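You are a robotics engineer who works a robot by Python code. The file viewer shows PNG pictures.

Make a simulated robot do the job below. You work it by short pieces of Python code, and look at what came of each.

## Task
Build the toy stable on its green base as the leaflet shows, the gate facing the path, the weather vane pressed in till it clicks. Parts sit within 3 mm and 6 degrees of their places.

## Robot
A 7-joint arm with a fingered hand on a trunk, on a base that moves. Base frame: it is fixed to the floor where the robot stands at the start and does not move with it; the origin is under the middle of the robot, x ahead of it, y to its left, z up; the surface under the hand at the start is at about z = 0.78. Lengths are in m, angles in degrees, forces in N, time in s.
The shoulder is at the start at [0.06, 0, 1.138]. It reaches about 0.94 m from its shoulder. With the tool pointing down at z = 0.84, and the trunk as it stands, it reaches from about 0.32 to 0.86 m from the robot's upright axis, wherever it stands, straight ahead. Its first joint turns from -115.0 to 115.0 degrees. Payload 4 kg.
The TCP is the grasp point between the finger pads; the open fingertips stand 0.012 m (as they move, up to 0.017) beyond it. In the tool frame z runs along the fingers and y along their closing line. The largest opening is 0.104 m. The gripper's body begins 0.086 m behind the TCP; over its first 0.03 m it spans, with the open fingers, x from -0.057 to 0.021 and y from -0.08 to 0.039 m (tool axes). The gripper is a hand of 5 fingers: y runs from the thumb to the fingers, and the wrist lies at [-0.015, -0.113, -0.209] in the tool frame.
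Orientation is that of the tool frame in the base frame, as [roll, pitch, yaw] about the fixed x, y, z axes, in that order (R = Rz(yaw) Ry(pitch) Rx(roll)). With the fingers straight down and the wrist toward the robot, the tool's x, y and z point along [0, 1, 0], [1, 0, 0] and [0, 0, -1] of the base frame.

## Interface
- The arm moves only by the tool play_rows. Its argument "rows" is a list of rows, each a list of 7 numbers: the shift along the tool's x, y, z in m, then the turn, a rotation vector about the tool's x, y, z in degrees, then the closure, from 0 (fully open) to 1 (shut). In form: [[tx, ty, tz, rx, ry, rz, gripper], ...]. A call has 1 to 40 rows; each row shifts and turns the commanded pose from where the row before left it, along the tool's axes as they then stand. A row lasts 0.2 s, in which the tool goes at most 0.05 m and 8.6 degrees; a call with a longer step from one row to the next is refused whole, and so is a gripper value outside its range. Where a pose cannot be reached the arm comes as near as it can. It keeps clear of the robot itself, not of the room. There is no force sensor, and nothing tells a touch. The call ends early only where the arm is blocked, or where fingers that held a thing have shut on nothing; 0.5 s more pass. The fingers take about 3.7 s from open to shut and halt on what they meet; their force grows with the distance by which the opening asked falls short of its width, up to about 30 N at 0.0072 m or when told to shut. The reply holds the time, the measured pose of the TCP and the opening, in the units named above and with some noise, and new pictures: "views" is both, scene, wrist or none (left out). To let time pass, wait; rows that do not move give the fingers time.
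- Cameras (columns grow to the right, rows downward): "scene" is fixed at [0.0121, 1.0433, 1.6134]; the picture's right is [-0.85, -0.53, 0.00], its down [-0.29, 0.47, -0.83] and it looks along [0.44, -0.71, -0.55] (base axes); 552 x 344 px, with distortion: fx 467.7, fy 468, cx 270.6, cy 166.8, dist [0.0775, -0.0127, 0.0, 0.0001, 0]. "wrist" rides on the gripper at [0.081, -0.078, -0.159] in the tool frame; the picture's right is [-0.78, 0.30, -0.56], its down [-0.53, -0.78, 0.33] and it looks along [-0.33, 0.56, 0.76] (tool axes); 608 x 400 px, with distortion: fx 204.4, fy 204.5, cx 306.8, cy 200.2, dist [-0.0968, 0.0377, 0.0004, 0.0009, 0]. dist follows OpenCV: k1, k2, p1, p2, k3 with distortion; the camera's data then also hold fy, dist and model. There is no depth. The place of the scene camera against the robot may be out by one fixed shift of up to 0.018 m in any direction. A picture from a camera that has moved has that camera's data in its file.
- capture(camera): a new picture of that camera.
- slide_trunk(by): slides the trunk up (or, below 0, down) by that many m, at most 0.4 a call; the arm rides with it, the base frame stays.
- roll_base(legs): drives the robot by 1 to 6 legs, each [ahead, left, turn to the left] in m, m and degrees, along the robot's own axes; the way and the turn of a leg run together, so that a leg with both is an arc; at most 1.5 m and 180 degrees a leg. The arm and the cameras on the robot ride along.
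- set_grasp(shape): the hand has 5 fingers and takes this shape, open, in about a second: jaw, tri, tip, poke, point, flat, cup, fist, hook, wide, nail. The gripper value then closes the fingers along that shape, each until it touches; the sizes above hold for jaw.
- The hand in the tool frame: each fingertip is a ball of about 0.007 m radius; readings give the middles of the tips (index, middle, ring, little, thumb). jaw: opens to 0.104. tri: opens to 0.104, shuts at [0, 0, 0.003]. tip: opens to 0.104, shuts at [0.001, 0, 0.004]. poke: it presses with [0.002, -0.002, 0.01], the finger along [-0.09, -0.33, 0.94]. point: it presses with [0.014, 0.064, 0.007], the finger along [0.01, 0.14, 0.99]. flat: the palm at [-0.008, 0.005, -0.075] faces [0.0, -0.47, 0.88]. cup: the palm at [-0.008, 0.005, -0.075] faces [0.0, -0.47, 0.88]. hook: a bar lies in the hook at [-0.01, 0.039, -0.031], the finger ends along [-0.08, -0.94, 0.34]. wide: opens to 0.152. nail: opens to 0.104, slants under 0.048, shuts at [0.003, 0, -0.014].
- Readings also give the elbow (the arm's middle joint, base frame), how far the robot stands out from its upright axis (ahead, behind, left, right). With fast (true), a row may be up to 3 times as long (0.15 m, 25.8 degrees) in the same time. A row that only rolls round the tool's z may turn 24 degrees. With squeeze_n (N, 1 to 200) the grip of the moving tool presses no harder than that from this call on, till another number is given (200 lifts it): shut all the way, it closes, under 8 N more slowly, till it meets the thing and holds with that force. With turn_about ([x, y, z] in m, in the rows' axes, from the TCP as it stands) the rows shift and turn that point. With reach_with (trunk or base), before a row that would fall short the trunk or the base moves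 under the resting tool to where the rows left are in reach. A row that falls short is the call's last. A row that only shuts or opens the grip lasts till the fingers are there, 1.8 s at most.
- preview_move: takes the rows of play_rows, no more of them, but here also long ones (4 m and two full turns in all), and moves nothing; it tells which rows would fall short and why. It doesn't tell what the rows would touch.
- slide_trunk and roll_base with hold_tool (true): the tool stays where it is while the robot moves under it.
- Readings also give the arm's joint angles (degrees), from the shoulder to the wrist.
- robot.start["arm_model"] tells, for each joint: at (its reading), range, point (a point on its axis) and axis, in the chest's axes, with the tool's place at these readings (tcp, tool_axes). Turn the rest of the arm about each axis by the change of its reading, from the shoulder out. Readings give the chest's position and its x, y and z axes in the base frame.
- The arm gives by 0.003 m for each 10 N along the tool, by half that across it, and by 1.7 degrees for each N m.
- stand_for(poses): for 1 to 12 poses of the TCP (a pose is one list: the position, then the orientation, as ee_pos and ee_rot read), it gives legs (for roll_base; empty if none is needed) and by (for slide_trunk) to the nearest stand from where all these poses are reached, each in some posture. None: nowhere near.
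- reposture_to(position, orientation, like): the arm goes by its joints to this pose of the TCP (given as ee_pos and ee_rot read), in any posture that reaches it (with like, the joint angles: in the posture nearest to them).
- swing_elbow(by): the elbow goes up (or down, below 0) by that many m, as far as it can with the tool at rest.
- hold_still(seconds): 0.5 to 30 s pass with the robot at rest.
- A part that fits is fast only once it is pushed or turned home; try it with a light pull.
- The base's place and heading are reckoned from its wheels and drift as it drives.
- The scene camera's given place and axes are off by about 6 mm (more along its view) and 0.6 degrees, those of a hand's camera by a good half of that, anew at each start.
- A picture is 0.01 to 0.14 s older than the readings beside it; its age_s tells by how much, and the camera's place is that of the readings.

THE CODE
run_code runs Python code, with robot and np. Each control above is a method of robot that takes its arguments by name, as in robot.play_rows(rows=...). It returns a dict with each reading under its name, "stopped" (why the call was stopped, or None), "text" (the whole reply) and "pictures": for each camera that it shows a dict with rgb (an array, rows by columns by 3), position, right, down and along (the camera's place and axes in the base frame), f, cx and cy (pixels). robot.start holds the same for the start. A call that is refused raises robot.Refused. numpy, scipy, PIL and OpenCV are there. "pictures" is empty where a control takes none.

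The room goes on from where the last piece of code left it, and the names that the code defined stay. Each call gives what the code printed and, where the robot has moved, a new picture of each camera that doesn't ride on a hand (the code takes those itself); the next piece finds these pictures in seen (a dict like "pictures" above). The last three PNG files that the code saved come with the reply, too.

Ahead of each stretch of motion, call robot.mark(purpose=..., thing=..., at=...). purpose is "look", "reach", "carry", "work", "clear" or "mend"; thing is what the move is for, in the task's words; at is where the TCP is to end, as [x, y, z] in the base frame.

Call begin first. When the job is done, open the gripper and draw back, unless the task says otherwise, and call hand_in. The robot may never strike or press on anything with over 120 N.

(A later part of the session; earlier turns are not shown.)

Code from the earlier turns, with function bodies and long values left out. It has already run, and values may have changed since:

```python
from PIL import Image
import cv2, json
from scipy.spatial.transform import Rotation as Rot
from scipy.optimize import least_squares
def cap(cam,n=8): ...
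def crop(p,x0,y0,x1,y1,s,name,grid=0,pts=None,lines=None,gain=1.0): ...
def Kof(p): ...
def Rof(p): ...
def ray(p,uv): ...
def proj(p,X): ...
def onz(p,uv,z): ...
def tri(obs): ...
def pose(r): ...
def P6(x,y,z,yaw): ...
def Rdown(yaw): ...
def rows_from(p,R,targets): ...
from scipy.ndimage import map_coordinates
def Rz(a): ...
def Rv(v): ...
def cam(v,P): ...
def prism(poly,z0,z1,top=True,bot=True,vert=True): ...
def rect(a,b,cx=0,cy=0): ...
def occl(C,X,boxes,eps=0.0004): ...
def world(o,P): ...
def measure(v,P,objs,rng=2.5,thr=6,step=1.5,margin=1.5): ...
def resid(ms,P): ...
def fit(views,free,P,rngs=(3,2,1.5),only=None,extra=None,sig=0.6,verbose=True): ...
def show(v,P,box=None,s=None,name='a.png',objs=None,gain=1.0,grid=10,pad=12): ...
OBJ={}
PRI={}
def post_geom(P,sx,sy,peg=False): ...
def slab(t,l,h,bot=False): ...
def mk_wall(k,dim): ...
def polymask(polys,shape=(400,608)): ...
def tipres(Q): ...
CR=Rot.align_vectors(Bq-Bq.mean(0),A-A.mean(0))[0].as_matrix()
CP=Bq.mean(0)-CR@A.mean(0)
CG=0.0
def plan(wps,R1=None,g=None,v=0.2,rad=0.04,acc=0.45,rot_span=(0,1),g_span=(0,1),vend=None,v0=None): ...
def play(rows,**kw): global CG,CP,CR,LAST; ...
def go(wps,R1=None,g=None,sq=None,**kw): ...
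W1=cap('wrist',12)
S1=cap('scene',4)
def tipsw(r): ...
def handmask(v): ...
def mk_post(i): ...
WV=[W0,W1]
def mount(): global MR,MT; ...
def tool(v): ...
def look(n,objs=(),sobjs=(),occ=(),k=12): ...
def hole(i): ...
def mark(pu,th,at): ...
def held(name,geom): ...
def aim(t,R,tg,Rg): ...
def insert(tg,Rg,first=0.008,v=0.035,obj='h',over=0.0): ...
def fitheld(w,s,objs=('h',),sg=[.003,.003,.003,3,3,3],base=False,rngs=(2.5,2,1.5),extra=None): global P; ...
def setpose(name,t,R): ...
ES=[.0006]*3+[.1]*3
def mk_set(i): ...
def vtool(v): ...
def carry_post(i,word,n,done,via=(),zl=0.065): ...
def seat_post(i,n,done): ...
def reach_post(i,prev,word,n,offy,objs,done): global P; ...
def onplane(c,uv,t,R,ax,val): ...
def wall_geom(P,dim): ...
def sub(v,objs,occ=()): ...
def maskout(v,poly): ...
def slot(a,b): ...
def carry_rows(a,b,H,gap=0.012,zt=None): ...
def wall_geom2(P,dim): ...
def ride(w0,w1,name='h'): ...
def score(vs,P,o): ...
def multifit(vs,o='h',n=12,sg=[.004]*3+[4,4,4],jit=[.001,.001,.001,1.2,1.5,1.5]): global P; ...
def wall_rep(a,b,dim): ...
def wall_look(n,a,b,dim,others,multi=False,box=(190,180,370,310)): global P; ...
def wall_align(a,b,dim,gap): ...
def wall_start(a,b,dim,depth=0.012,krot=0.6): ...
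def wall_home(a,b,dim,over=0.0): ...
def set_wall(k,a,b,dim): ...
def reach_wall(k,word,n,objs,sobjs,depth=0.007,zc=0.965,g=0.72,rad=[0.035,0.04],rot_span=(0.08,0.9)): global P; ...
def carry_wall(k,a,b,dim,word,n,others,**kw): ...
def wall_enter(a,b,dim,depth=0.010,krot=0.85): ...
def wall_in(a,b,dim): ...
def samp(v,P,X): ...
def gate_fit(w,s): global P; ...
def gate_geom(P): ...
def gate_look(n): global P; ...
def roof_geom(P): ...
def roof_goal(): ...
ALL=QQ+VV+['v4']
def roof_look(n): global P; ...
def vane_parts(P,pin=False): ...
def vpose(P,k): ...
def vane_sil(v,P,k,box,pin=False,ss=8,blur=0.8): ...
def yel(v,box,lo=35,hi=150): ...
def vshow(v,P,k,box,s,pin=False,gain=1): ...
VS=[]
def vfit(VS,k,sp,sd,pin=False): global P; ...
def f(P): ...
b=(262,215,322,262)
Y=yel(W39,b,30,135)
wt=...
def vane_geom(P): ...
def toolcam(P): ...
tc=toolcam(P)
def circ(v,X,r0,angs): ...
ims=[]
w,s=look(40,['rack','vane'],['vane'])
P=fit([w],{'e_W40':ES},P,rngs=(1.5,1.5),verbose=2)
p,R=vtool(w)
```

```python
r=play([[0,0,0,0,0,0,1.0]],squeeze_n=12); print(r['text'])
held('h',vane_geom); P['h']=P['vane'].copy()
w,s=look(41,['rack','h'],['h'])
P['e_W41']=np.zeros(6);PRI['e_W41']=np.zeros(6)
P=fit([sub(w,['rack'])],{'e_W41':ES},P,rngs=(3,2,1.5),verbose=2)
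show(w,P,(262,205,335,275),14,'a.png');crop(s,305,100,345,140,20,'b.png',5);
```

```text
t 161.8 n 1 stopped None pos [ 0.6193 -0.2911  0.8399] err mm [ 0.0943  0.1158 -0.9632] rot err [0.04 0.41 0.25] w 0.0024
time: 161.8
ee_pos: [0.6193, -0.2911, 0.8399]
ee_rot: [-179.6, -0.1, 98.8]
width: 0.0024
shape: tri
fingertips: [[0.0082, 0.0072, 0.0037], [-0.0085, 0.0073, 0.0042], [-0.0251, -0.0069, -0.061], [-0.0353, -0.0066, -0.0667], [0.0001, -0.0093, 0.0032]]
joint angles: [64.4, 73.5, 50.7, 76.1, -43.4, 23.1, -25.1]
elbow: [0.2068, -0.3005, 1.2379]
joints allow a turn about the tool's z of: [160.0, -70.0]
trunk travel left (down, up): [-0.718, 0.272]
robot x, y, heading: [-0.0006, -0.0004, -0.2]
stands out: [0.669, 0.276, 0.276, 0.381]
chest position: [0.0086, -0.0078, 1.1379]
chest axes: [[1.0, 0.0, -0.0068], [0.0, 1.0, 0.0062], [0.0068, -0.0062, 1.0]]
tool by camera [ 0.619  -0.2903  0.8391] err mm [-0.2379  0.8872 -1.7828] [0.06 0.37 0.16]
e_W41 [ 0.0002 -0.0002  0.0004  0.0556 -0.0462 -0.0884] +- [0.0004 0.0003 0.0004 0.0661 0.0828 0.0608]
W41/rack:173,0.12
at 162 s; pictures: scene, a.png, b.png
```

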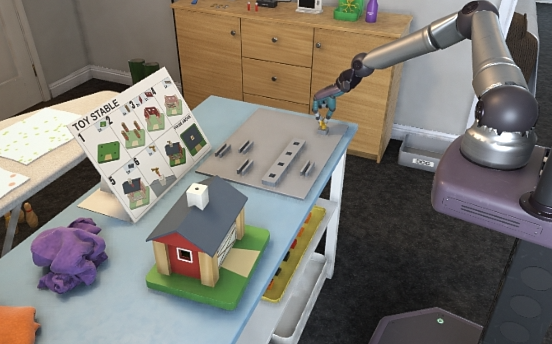

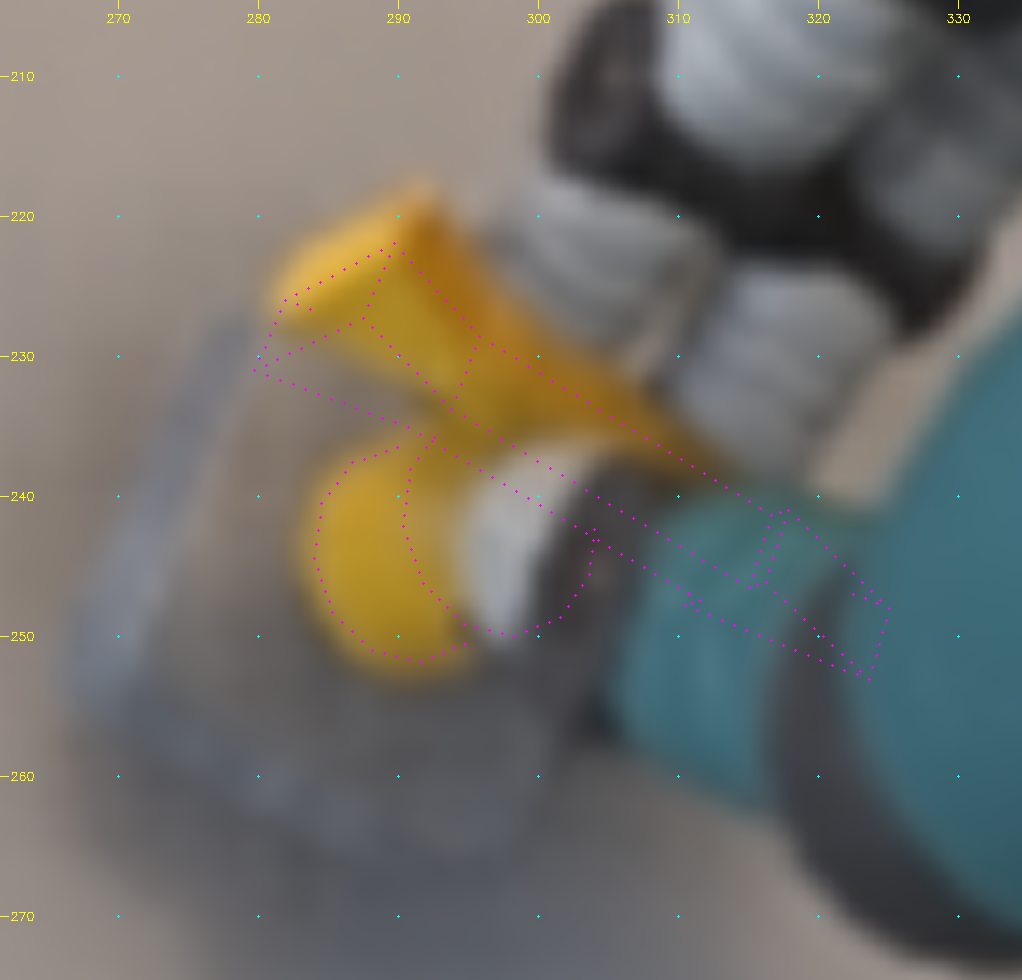

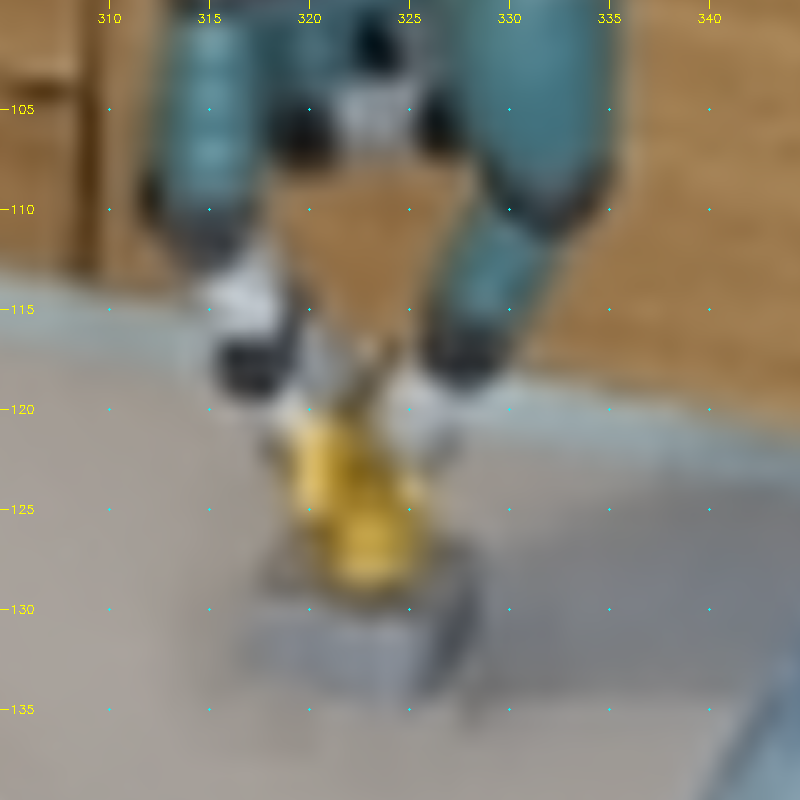

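```python
def hwt(v,b,polys):
    return 1-cv2.GaussianBlur(polymask(polys,v['rgb'].shape[:2]).astype(np.float32),(0,0),0.6)[b[1]:b[3],b[0]:b[2]]
THUMB=[(293,251),(293,242),(297,236),(303,234),(310,236),(316,238),(340,238),(340,275),(297,275)]
b=(272,208,325,262); bs=(314,117,332,134)
V41=[(W41,b,yel(W41,b,25,125),hwt(W41,b,[THUMB])*1.5),(S41,bs,yel(S41,bs,20,125),hwt(S41,bs,[[(323,110),(340,110),(340,123),(324,123)],[(300,110),(330,110),(330,119),(300,119)]]))]
P['h'][5]=3; vfit(V41,'h',[.001,.001,.001,6,6,6],[0]*12)
p,R=vtool(W41); t,Rh=vpose(P,'h'); print('arrow middle in tool',R.T@(t+Rh@[0,0,P['vd'][3]]-p))
W41['mask']=polymask([THUMB]); show(W41,P,(272,208,325,262),18,'a.png',objs=['h']);Image.fromarray(vshow(S41,P,'h',(308,108,338,138),24)).save('b.png')
```

```text
[ 0.6168 -0.2912  0.8082  1.5043 -0.3099  4.3343] [0.0082 0.0137 0.0032 0.0286 0.0029 0.0246 0.0028 0.0077 0.0049 0.0135 0.004  0.012 ] 66.22100458845894 +- [0.0002 0.0001 0.0004 0.4871 0.232  0.3812]
arrow middle in tool [-0.0005 -0.0003  0.0028]
at 162 s; pictures: a.png, b.png
```

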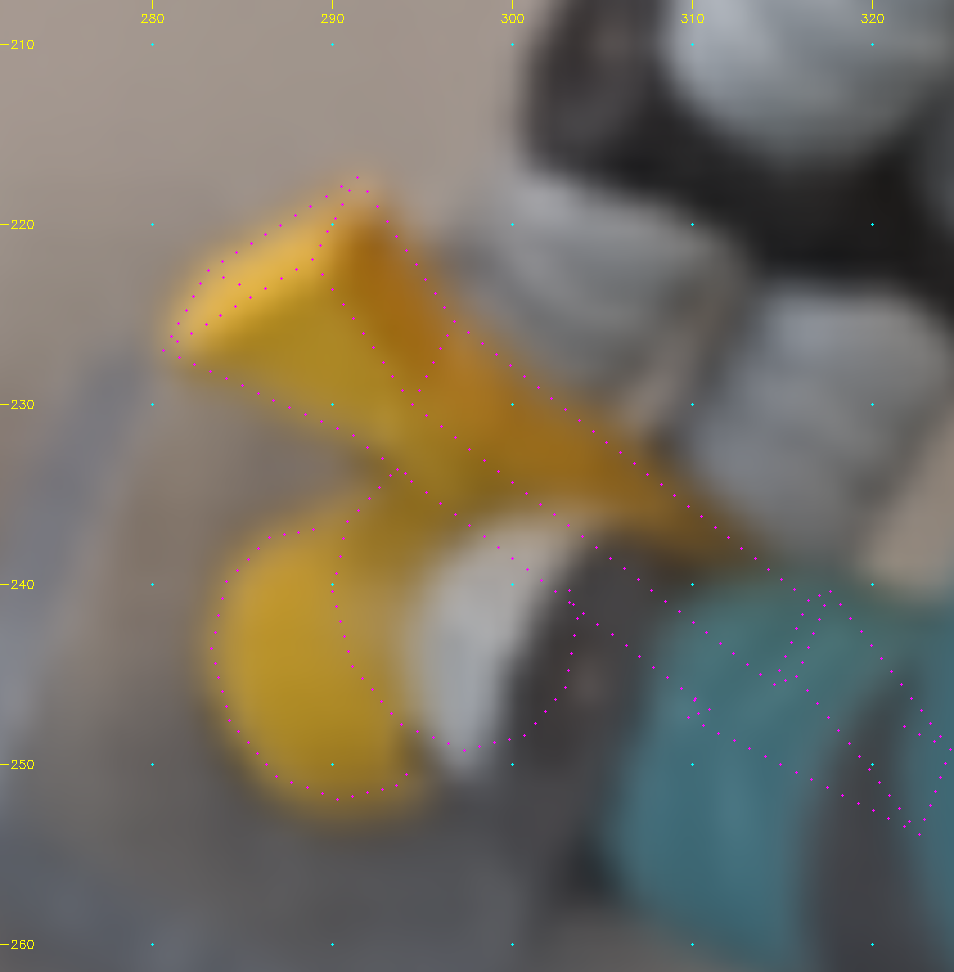

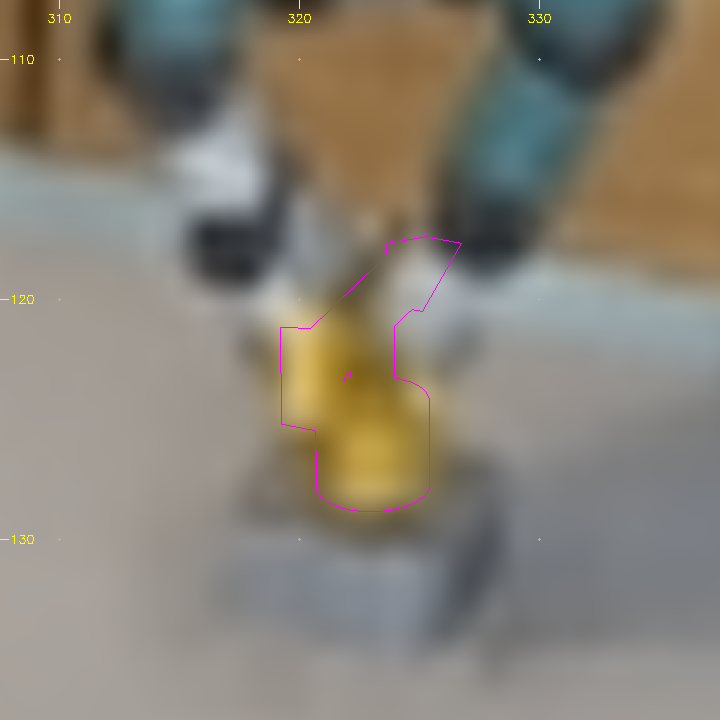

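```python
mark('carry','weather vane',[0.589,0.4115,1.025])
r=go([CP+[0,0,0.035]],None,None,v=0.05,acc=0.12); print(r['fingertips'])
w,s=look(42,['rack','h'],['h'])
P['e_W42']=np.zeros(6);PRI['e_W42']=np.zeros(6)
P=fit([sub(w,['rack'])],{'e_W42':ES},P,rngs=(3,2,1.5),verbose=2); ride(W41,W42)
show(w,P,(262,205,335,275),14,'a.png',objs=['h']);Image.fromarray(np.hstack([crop(s,305,95,345,140,18,None,5),vshow(s,P,'h',(305,95,345,140),18,True)])).save('b.png')
```

```text
t 163.5 n 6 stopped None pos [ 0.6188 -0.2926  0.8755] err mm [-0.4057 -1.3842 -0.3632] rot err [0.04 0.41 0.25] w 0.0024
[[0.0082, 0.0072, 0.0037], [-0.0085, 0.0073, 0.0042], [-0.0248, -0.0035, -0.0657], [-0.0367, -0.0058, -0.0713], [0.0001, -0.0093, 0.0032]]
tool by camera [ 0.6191 -0.291   0.8763] err mm [-0.1397  0.1967  0.4559] [0.02 0.42 0.12]
e_W42 [ 0.0001  0.0002 -0.0007 -0.0414  0.0086 -0.0692] +- [0.0004 0.0003 0.0004 0.0681 0.0805 0.0645]
W42/rack:143,0.12
expected [ 0.6166 -0.2918  0.8444  1.4782 -0.4374  4.442 ]
at 164 s; pictures: scene, a.png, b.png
```

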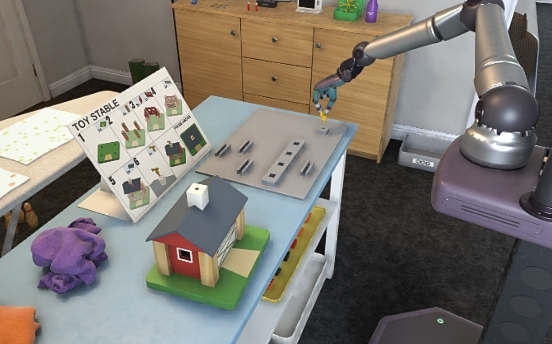

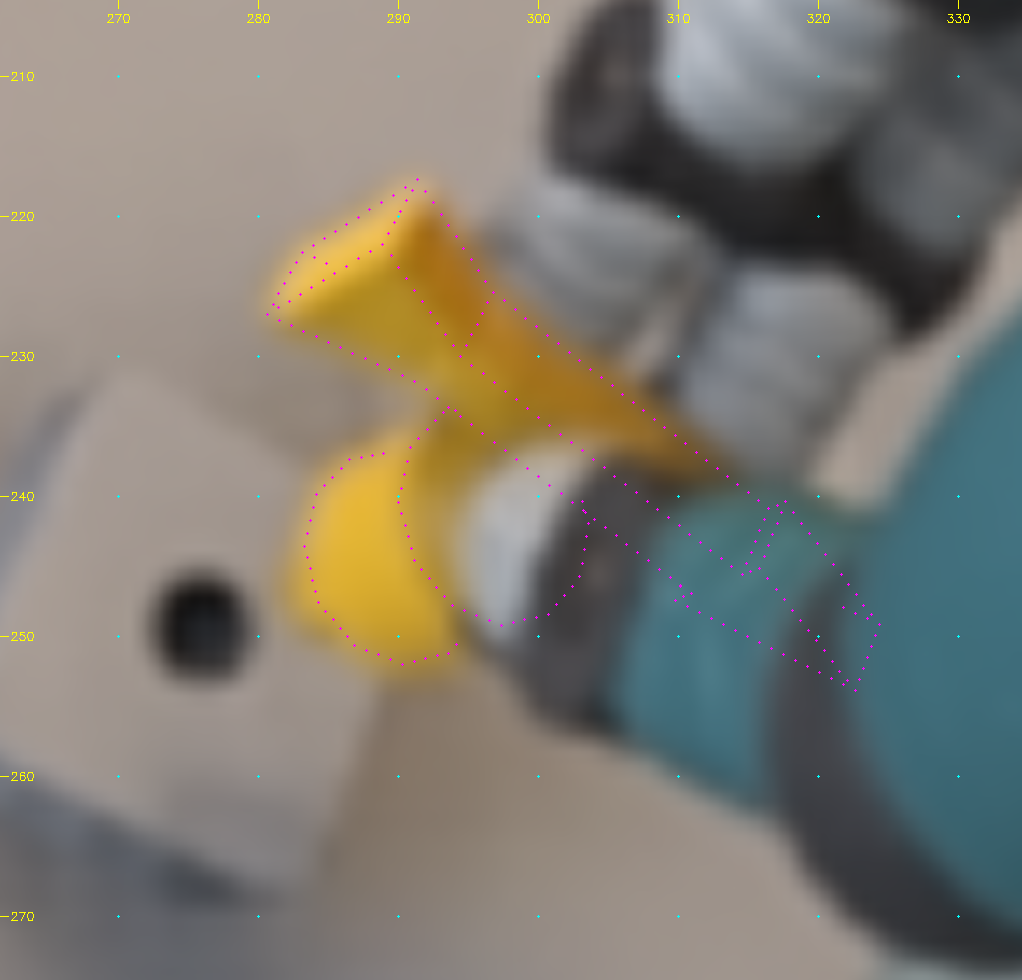

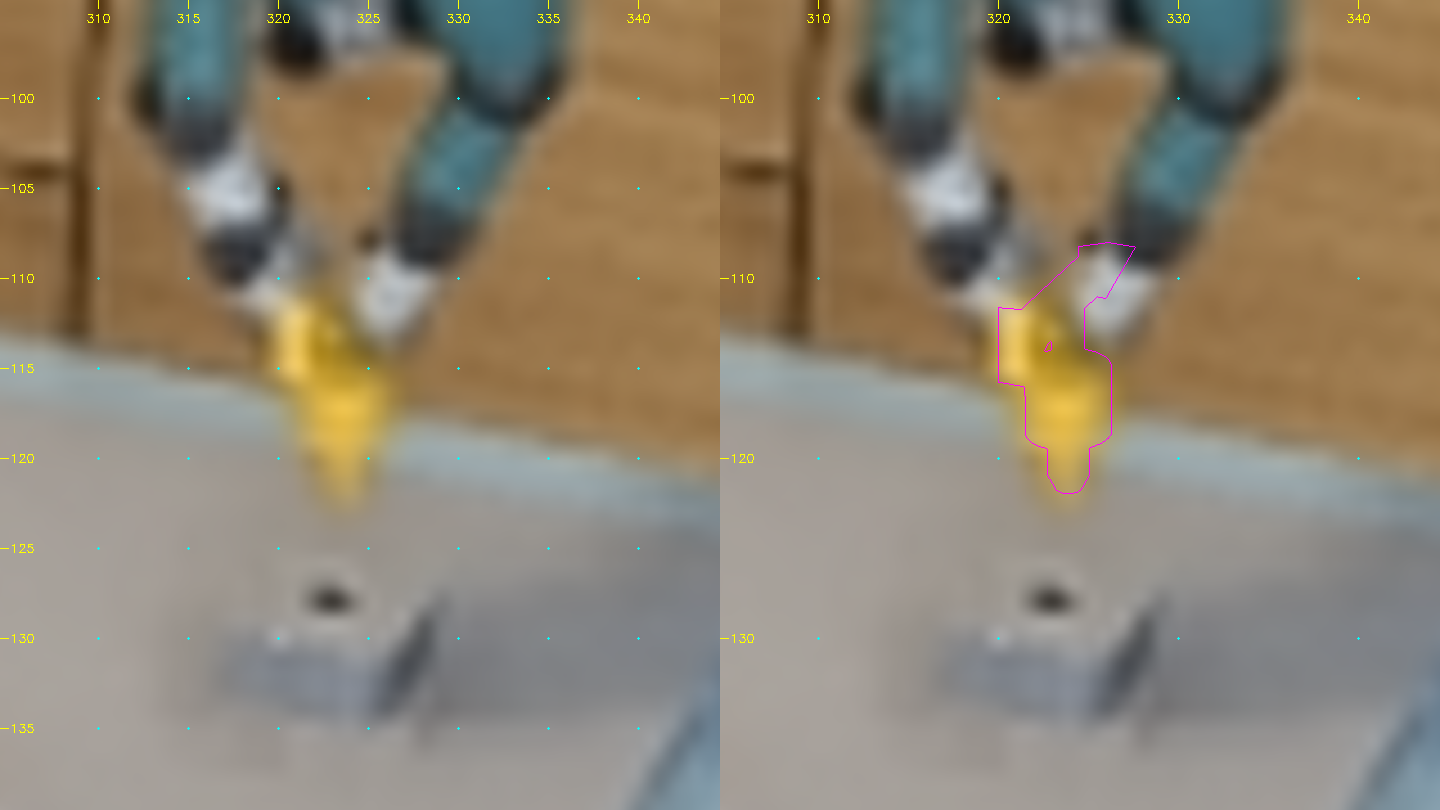

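```python
print('stand hole',tri([(cam(S42,P),(322.9,127.9)),(cam(W42,P),(276.1,249.3))]),'vane in stand',P['vane'][:3])
P['rf']=np.array([0.5887,0.4113,0.992,13.3,0,0]); P=fit([S39,sub(S42,['rf'],ALL)],dict(rf=[.002,.002,0,1,0,0]),P,only=['rf'],rngs=(2,1.5))
print('hole in scene',onz(cam(S42,P),[(196.5,188.4)],0.992))
P['vd'][11]=0.0145
t,R=vpose(P,'h'); q,Q=aim(t,R,P['rf'][:3]+[0,0,0.025],Rz(P['rf'][3]))
rows,tg=plan([np.r_[CP[:2],0.98],np.r_[q[:2],q[2]+0.04],q],Q,None,rad=[0.07,0.04],v=0.22,acc=0.25,rot_span=(0.1,0.9)); pv=robot.preview_move(rows=rows)['text']; print(len(rows),pv); assert pv.startswith('every')
r=play(rows); print(r['fingertips'])
w,s=look(43,['rf','base','h']+ALL,['rf','base','h']+ALL)
P['e_W43']=np.zeros(6);PRI['e_W43']=np.zeros(6); h0=P['h'].copy(); ride(W42,W43)
P=fit([sub(w,['rf','base'],['h']+ALL),sub(s,['rf'],['h']+ALL)],{'e_W43':[.001]*3+[.12]*3,'rf':[.002,.002,.001,1,.3,.3]},P,rngs=(3,2,1.5),verbose=2); P['h']=h0; ride(W42,W43)
show(w,P,(255,205,335,280),13,'a.png');Image.fromarray(np.hstack([crop(s,178,155,218,205,18,None,5),vshow(s,P,'h',(178,155,218,205),18,True)])).save('b.png');show(w,P,(100,100,420,400),name='c.png',grid=0);
```

```text
stand hole (array([ 0.618 , -0.2933,  0.8061]), [array([0.1, 0. ]), array([ 0.1, -0.2])]) vane in stand [ 0.6176 -0.292   0.8078]
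rf [ 0.5892  0.4116  0.992  13.0079  0.      0.    ] +- [0.0002 0.0002 0.1181]
S39/rf:304,0.38 S42/rf:304,0.39
hole in scene [[0.59   0.4109 0.992 ]]
23 every row is in reach
fingertips at the last pose, as now bent (base frame): [[0.595, 0.422, 1.045], [0.6, 0.406, 1.045], [0.59, 0.385, 1.114], [0.592, 0.373, 1.119], [0.582, 0.409, 1.045]]
t 169.2 n 23 stopped None pos [0.5909 0.4124 1.0479] err mm [ 1.5895  0.3536 -0.68  ] rot err [ 0.04 -0.03 -0.17] w 0.0024
[[0.0082, 0.0072, 0.0037], [-0.0085, 0.0073, 0.0042], [-0.0248, -0.0035, -0.0657], [-0.0367, -0.0058, -0.0713], [0.0001, -0.0093, 0.0032]]
tool by camera [0.5904 0.4118 1.0479] err mm [ 1.1025 -0.2004 -0.7091] [ 0.11 -0.01 -0.27]
expected [ 0.5907  0.4115  1.0165 12.6766  0.2161 -0.4262]
e_W43 [ 0.      0.0004  0.0008 -0.0738 -0.0872 -0.0679] +- [0.0005 0.0005 0.0002 0.0685 0.0763 0.0677]
rf [ 0.5887  0.4117  0.9924 13.4617  0.0717 -0.1305] +- [0.0003 0.0002 0.0002 0.1018 0.0876 0.1118]
W43/rf:393,0.22 W43/base:195,0.14 S43/rf:306,0.33
expected [ 0.591   0.4115  1.0175 12.6092  0.1417 -0.5136]
at 169 s; pictures: scene, a.png, b.png, c.png
```

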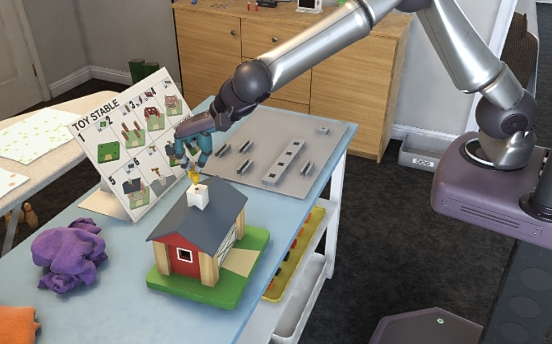

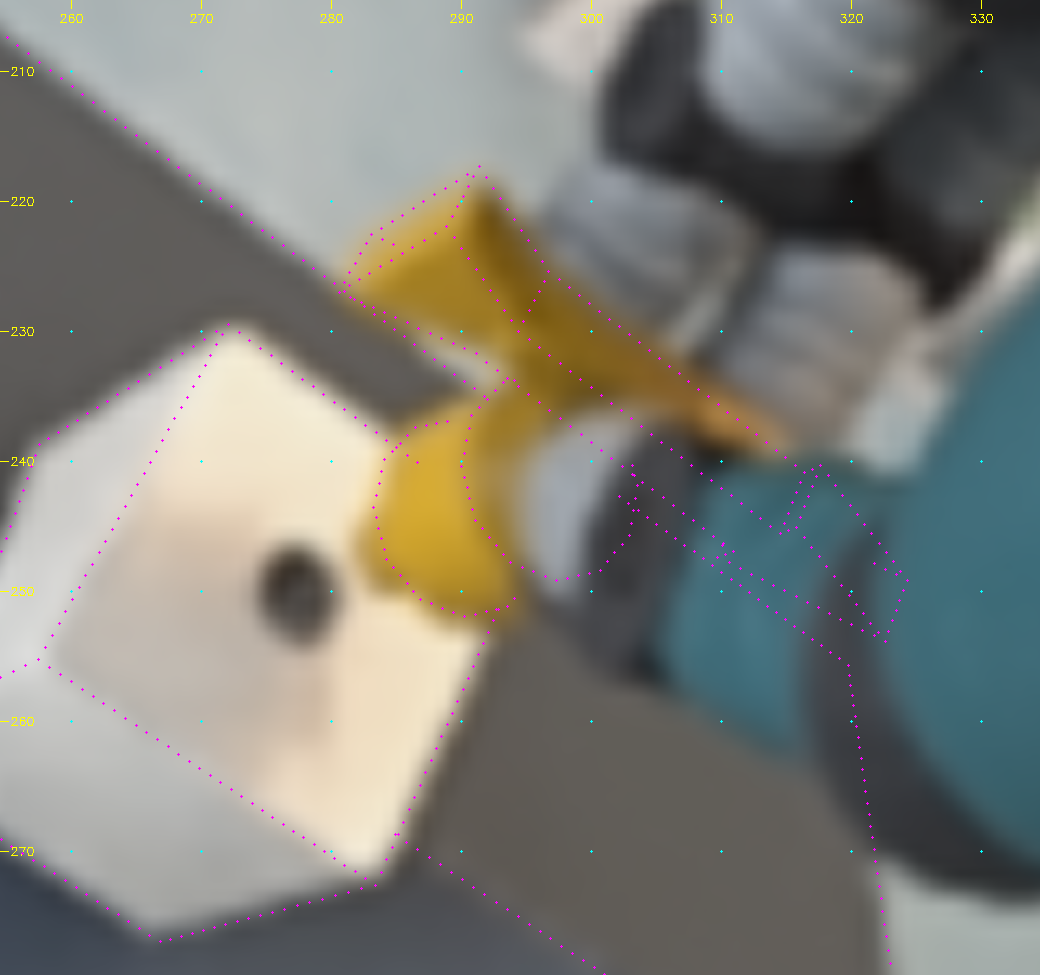

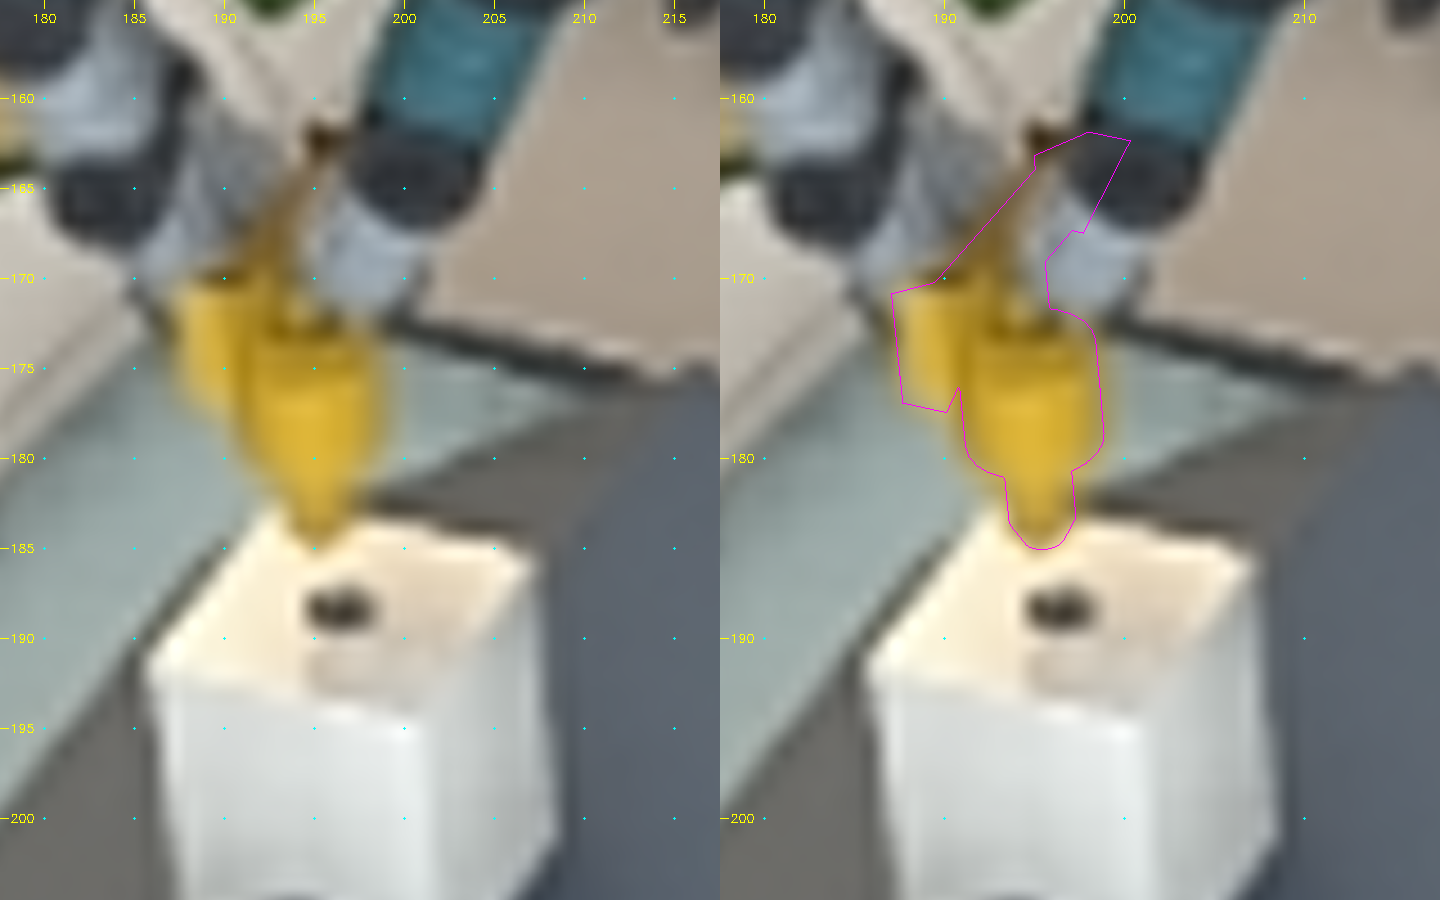

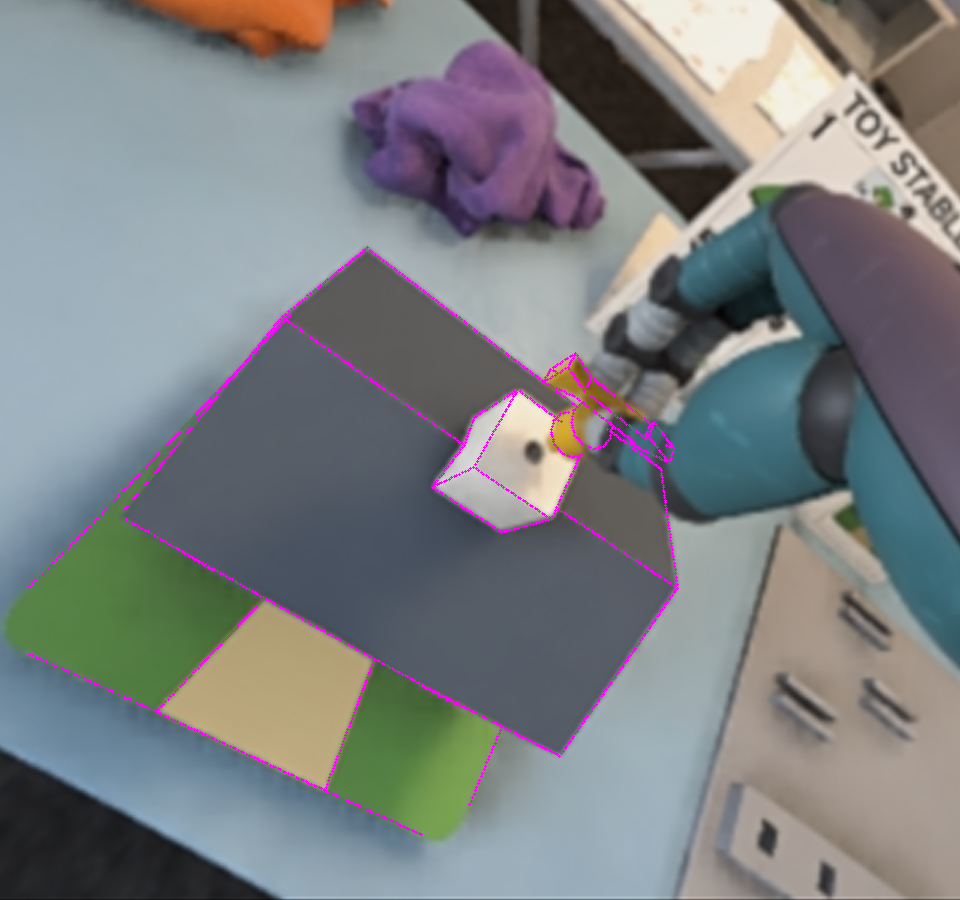

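```python
def holec(v,X,r=4):
    u=proj(cam(v,P),X)[0]; x0,y0=(u.round()-7).astype(int); a=v['rgb'][y0:y0+15,x0:x0+15].mean(2); xx,yy=np.meshgrid(np.arange(15)+x0,np.arange(15)+y0); d=np.hypot(xx-u[0],yy-u[1])
    bg=np.median(a[(d>r)&(d<r+1.5)]); lo=a[d<r].min(); m=np.clip((bg-a)/(bg-lo)*1.6-0.3,0,1)*(d<r+0.7); return np.array([(m*xx).sum(),(m*yy).sum()])/m.sum(),u
hw,uw=holec(W43,P['rf'][:3],3.8);hs,us=holec(S43,P['rf'][:3],2.5); print(hw,uw,hs,us); HX,e=tri([(cam(W43,P),hw),(cam(S43,P),hs)]); print(HX,e,onz(cam(W43,P),[hw],0.9922))
def sil_pts(v,P,k,bad):
    t,R=vpose(P,k); c=cam(v,P); parts=vane_parts(P,True); U=[proj(c,t+X@R.T).astype(np.float32) for X in parts]; H=[cv2.convexHull(u,returnPoints=False).ravel() for u in U]; out=[]
    for j,(u,h) in enumerate(zip(U,H)):
        acc=0
        for a,b in zip(h,np.roll(h,-1)):
            L=np.linalg.norm(u[b]-u[a]); n=np.array([(u[b]-u[a])[1],-(u[b]-u[a])[0]])/L; n*=np.sign(n@(u[a]-u[h].mean(0)))
            while acc<L:
                s=acc/L; q=u[a]+(u[b]-u[a])*s; acc+=0.8
                if bad[int(round(q[1])),int(round(q[0]))]: continue
                if any(cv2.pointPolygonTest(U[i][H[i]],(float(q[0]+n[0]*.5),float(q[1]+n[1]*.5)),True)>-0.8 for i in range(len(U)) if i!=j): continue
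                out.append((j,a,b,s,q,n))
            acc-=L
    return out
def silfit(vs,k,sp,sd,its=(1.8,1.3,1.2)):
    global P
    s=np.r_[sp,sd]; x0=np.r_[P[k],P['vd']]; on=s>0; x=np.zeros(on.sum())
    def mk(x):
        Q=dict(P); z=x0.copy(); z[on]+=x*s[on]; Q[k]=z[:6];Q['vd']=z[6:]; return Q
    for rg in its:
        Q=mk(x); M=[]
        for v,bad in vs:
            m=[]
            for j,a,b,ss,q,n in sil_pts(v,Q,k,bad):
                ts=np.arange(-rg-.5,rg+.501,0.125); Z=q+ts[:,None]*n; pr=np.stack([map_coordinates(v['spl'][c_],[Z[:,1],Z[:,0]],order=3,prefilter=False) for c_ in range(3)],-1)
                g=np.linalg.norm(pr[8:]-pr[:-8],axis=1); i=g.argmax()
                if 0<i<len(g)-1 and g[i]>12: m.append((j,a,b,ss,q+n*ts[4:-4][i],n,min(1,g[i]/50)))
            M.append((cam(v,P),m))
        def f(x):
            Q=mk(x); t,R=vpose(Q,k); parts=vane_parts(Q,True); r=[]
            for c,m in M:
                X=np.array([parts[j][a]*(1-ss)+parts[j][b]*ss for j,a,b,ss,_,_,_ in m]); d=((proj(c,t+X@R.T)-np.array([z[4] for z in m]))*np.array([z[5] for z in m])).sum(1)
                r+=list(np.sign(d)*0.4*np.sqrt(np.log1p((d/0.4)**2))*np.array([z[6] for z in m])/0.45)
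            return np.r_[r,x]
        so=least_squares(f,x); x=so.x
    P=mk(x); print(P[k],P['vd'],[len(m) for c,m in M],round(so.cost,1),'+-',np.sqrt(np.diag(np.linalg.inv(so.jac.T@so.jac)))*s[on])
from scipy.ndimage import spline_filter
def prep(*vs):
    for v in vs: v['spl']=[spline_filter(v['rgb'][...,k],3) for k in range(3)]
prep(W43,S43)
BW=polymask([[(293,252),(292,242),(296,235),(303,234),(311,237),(316,237),(340,237),(340,275),(296,275)]])
BS=polymask([[(194,172),(194,163),(197,158),(210,158),(210,173),(199,173)]],(344,552))
P['vd'][0]=0.0088;P['vd'][6]=0.003
silfit([(W43,BW),(S43,BS)],'h',[.001,.001,.001,4,3,3],[.0004,.0007,0,.0007,0.0003,.0003,.0003,.0005,.001,.001,.0003,.002])
t,R=vpose(P,'h'); print('pin tip - hole mm',1000*(t+R@[0,0,-P['vd'][11]]-HX))
Image.fromarray(np.hstack([vshow(W43,P,'h',(268,212,322,262),16,True),vshow(S43,P,'h',(178,155,218,205),16,True)])).save('a.png')
```

```text
[277.3189 250.2461] [277.5415 250.5302] [196.4335 188.4647] [196.7049 188.6277]
[0.5886 0.4124 0.9932] [array([ 0.1, -0.2]), array([0.1, 0. ])] [[0.5889 0.4121 0.9922]]
[ 0.5916  0.4106  1.0172 14.2398 -0.7673  0.3495] [0.009  0.0137 0.0032 0.0287 0.0029 0.0246 0.0029 0.0077 0.0049 0.0135 0.004  0.0148] [78, 28] 10.0 +- [0.0004 0.0003 0.0006 1.1325 0.7792 1.2772 0.0002 0.0007 0.0006 0.0003 0.0003 0.0002 0.0003 0.001  0.001  0.0003 0.001 ]
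pin tip - hole mm [ 2.917  -1.9681  9.1439]
at 169 s; pictures: a.png
```

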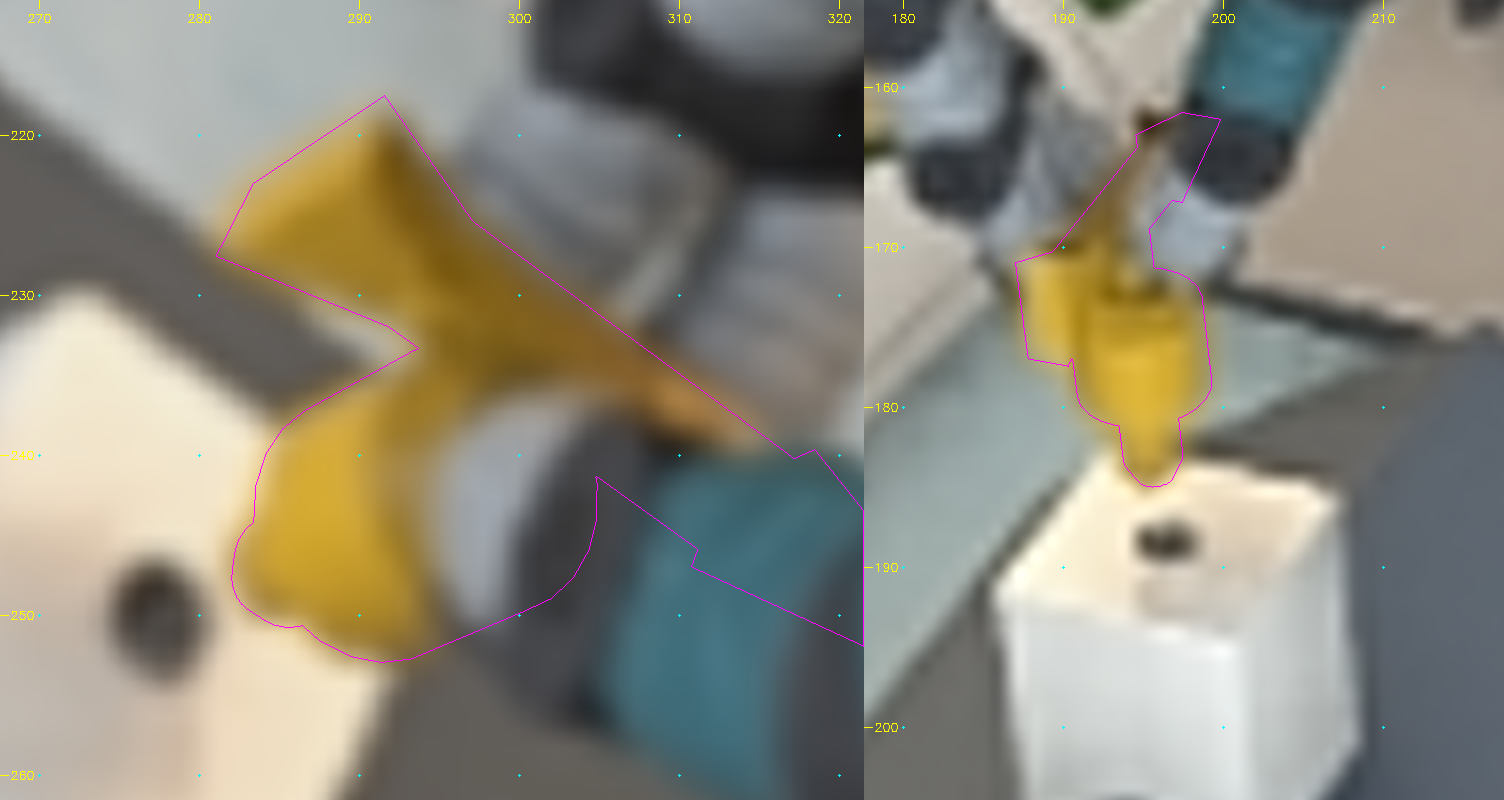

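```python
HX=np.array([0.5888,0.4120,0.9925])
def vane_to(dz,krot=0.5):
    t,R=vpose(P,'h'); tip=t+R@[0,0,-P['vd'][11]]; Rg=Rv(Rot.from_matrix(Rz(13.35)@R.T).as_rotvec(degrees=True)*krot)@R
    return aim(tip,R,HX+[0,0,dz],Rg)
def vane_look(n,fitroof=False):
    global P
    w0=WV[-1]; w,s=look(n,['rf','base','h']+ALL,['rf','base','h']+ALL,k=16); prep(w,s)
    e='e_W%d'%n;P[e]=np.zeros(6);PRI[e]=np.zeros(6); h0=P['h'].copy(); ride(w0,w)
    fr={e:[.001]*3+[.12]*3}
    if fitroof: fr['rf']=[.002,.002,.003,1,1,1]
    P=fit([sub(w,['rf','base'],['h']+ALL),sub(s,['rf'],['h']+ALL)],fr,P,rngs=(2.5,1.5,1.5),verbose=2); P['h']=h0; ride(w0,w)
    t,R=vpose(P,'h'); p,Rt=vtool(w); print('ridden: pin tip - hole mm',1000*(t+R@[0,0,-P['vd'][11]]-HX),'collar',1000*(t-HX),'tool',p,'arm err',1000*(p-CP),LAST['fingertips'])
    b=(266,208,322,262);bs=(180,160,214,198)
    Image.fromarray(np.hstack([crop(w,*b,14,None,10),vshow(w,P,'h',b,14,True)])).save('a.png');Image.fromarray(np.hstack([crop(s,*bs,20,None,5),vshow(s,P,'h',bs,20,True)])).save('b.png'); return w,s
q,Q=vane_to(0.0025); go([q],Q,None,v=0.02,acc=0.08); vane_look(44);
```

```text
t 170.5 n 4 stopped None pos [0.5872 0.4133 1.0405] err mm [ 0.7124 -0.0288 -0.7063] rot err [-0.19  0.31 -0.23] w 0.0023
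tool by camera [0.587  0.4135 1.0411] err mm [ 0.4693  0.1746 -0.1229] [-0.25  0.26 -0.13]
expected [ 0.5878  0.4122  1.0094 14.0111 -0.6743  0.5212]
e_W44 [-0.0002 -0.0005  0.0002 -0.0322 -0.1313 -0.1851] +- [0.0003 0.0003 0.0002 0.0475 0.0525 0.0538]
W44/rf:375,0.23 W44/base:198,0.13 S44/rf:300,0.34
expected [ 0.5879  0.4113  1.0099 13.825  -0.705   0.3922]
ridden: pin tip - hole mm [-0.96   -0.8902  2.5998] collar [-0.8588 -0.7082 17.384 ] tool [0.587  0.4126 1.0416] arm err [ 0.5079 -0.7343  0.3631] [[0.0082, 0.0072, 0.0037], [-0.0085, 0.0073, 0.0042], [-0.0248, -0.0035, -0.0657], [-0.0367, -0.0058, -0.0713], [0.0001, -0.0093, 0.0032]]
at 170 s; pictures: scene, a.png, b.png
```

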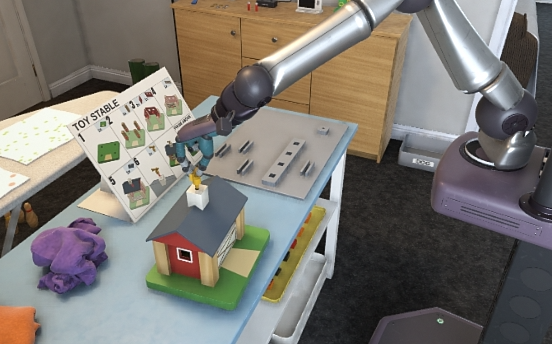

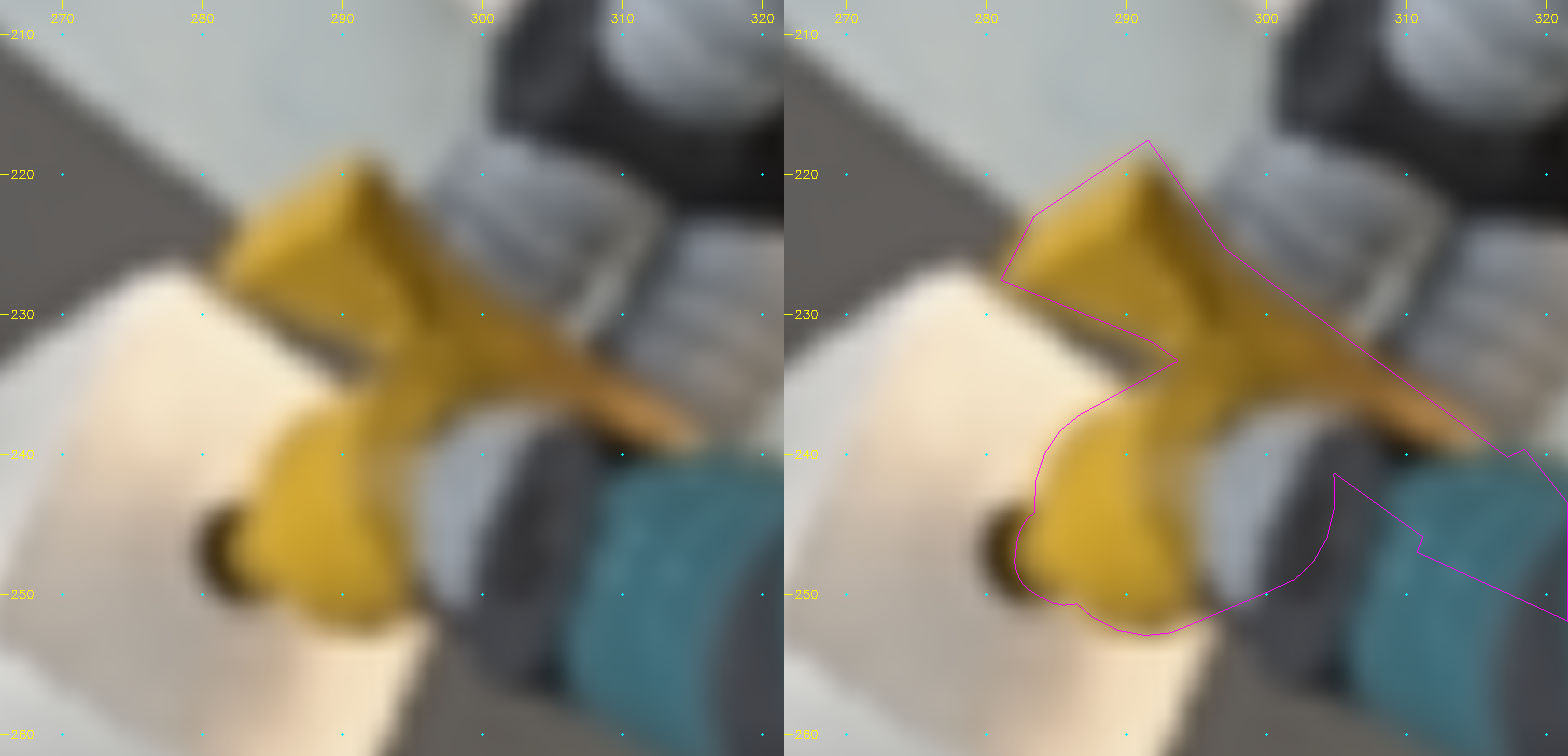

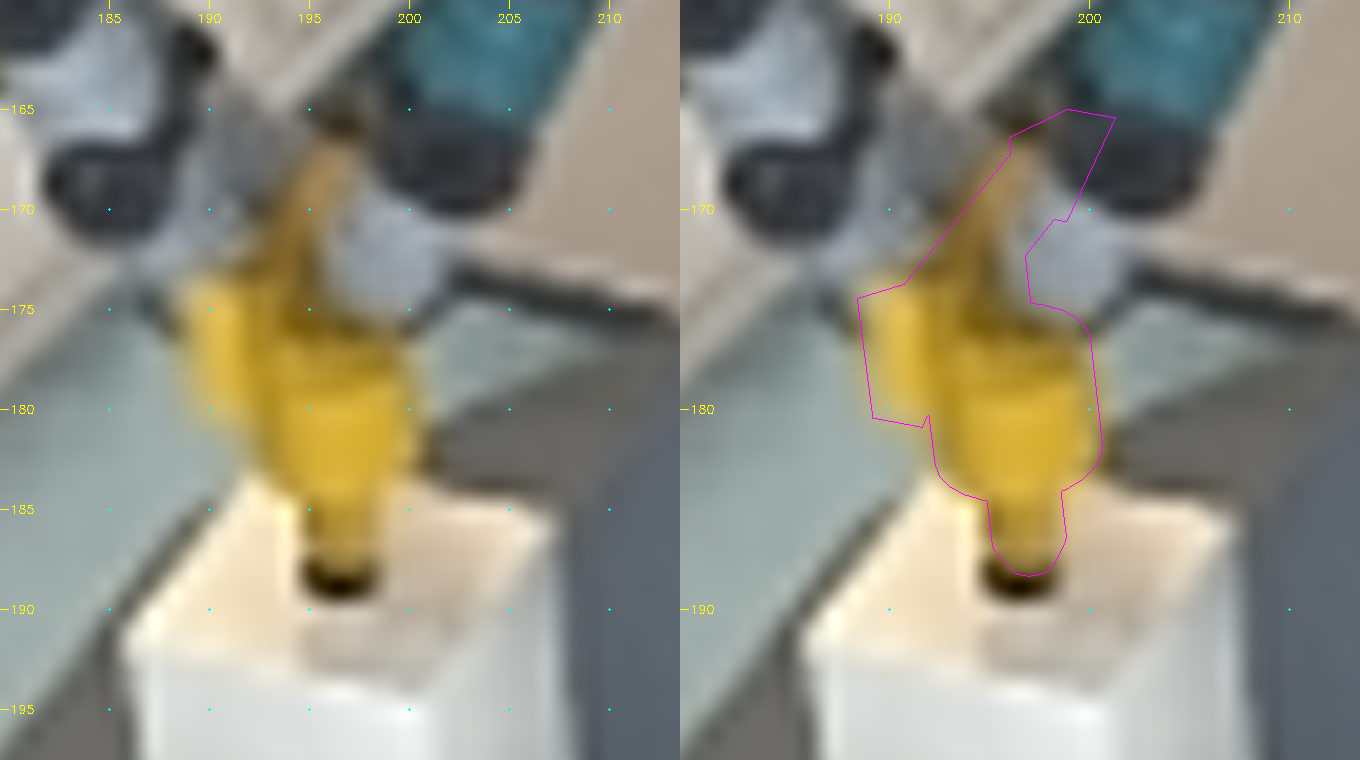

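```python
q=CP+[0.0006,0.0005,0]; play(rows_from(CP,CR,[(q-[0,0,z],CR,CG) for z in (0.001,0.003,0.0055,0.008,0.0105)])); vane_look(45);
```

```text
t 171.8 n 5 stopped None pos [0.5878 0.4139 1.0384] err mm [0.7124 0.0712 7.6937] rot err [ 0.2  -0.19 -0.23] w 0.0025
tool by camera [0.5892 0.4143 1.0378] err mm [2.1297 0.4629 7.1352] [ 0.21 -0.21 -0.2 ]
expected [ 0.5904  0.4133  1.0061 13.943  -0.2101  0.0512]
e_W45 [-0.0013  0.0003  0.0005 -0.0456 -0.0061 -0.1253] +- [0.0003 0.0003 0.0002 0.0472 0.0535 0.0539]
W45/rf:384,0.22 W45/base:199,0.14 S45/rf:293,0.32
expected [ 0.589   0.4132  1.0067 13.8177 -0.2556  0.0457]
ridden: pin tip - hole mm [ 0.1721  1.1643 -0.6075] collar [ 0.1839  1.2303 14.178 ] tool [0.5878 0.4143 1.0384] arm err [0.7299 0.4424 7.6827] [[0.0082, 0.0072, 0.0037], [-0.0093, 0.0062, 0.004], [-0.0248, -0.0035, -0.0657], [-0.0367, -0.0058, -0.0713], [0.0001, -0.0093, 0.0032]]
at 172 s; pictures: scene, a.png, b.png
```

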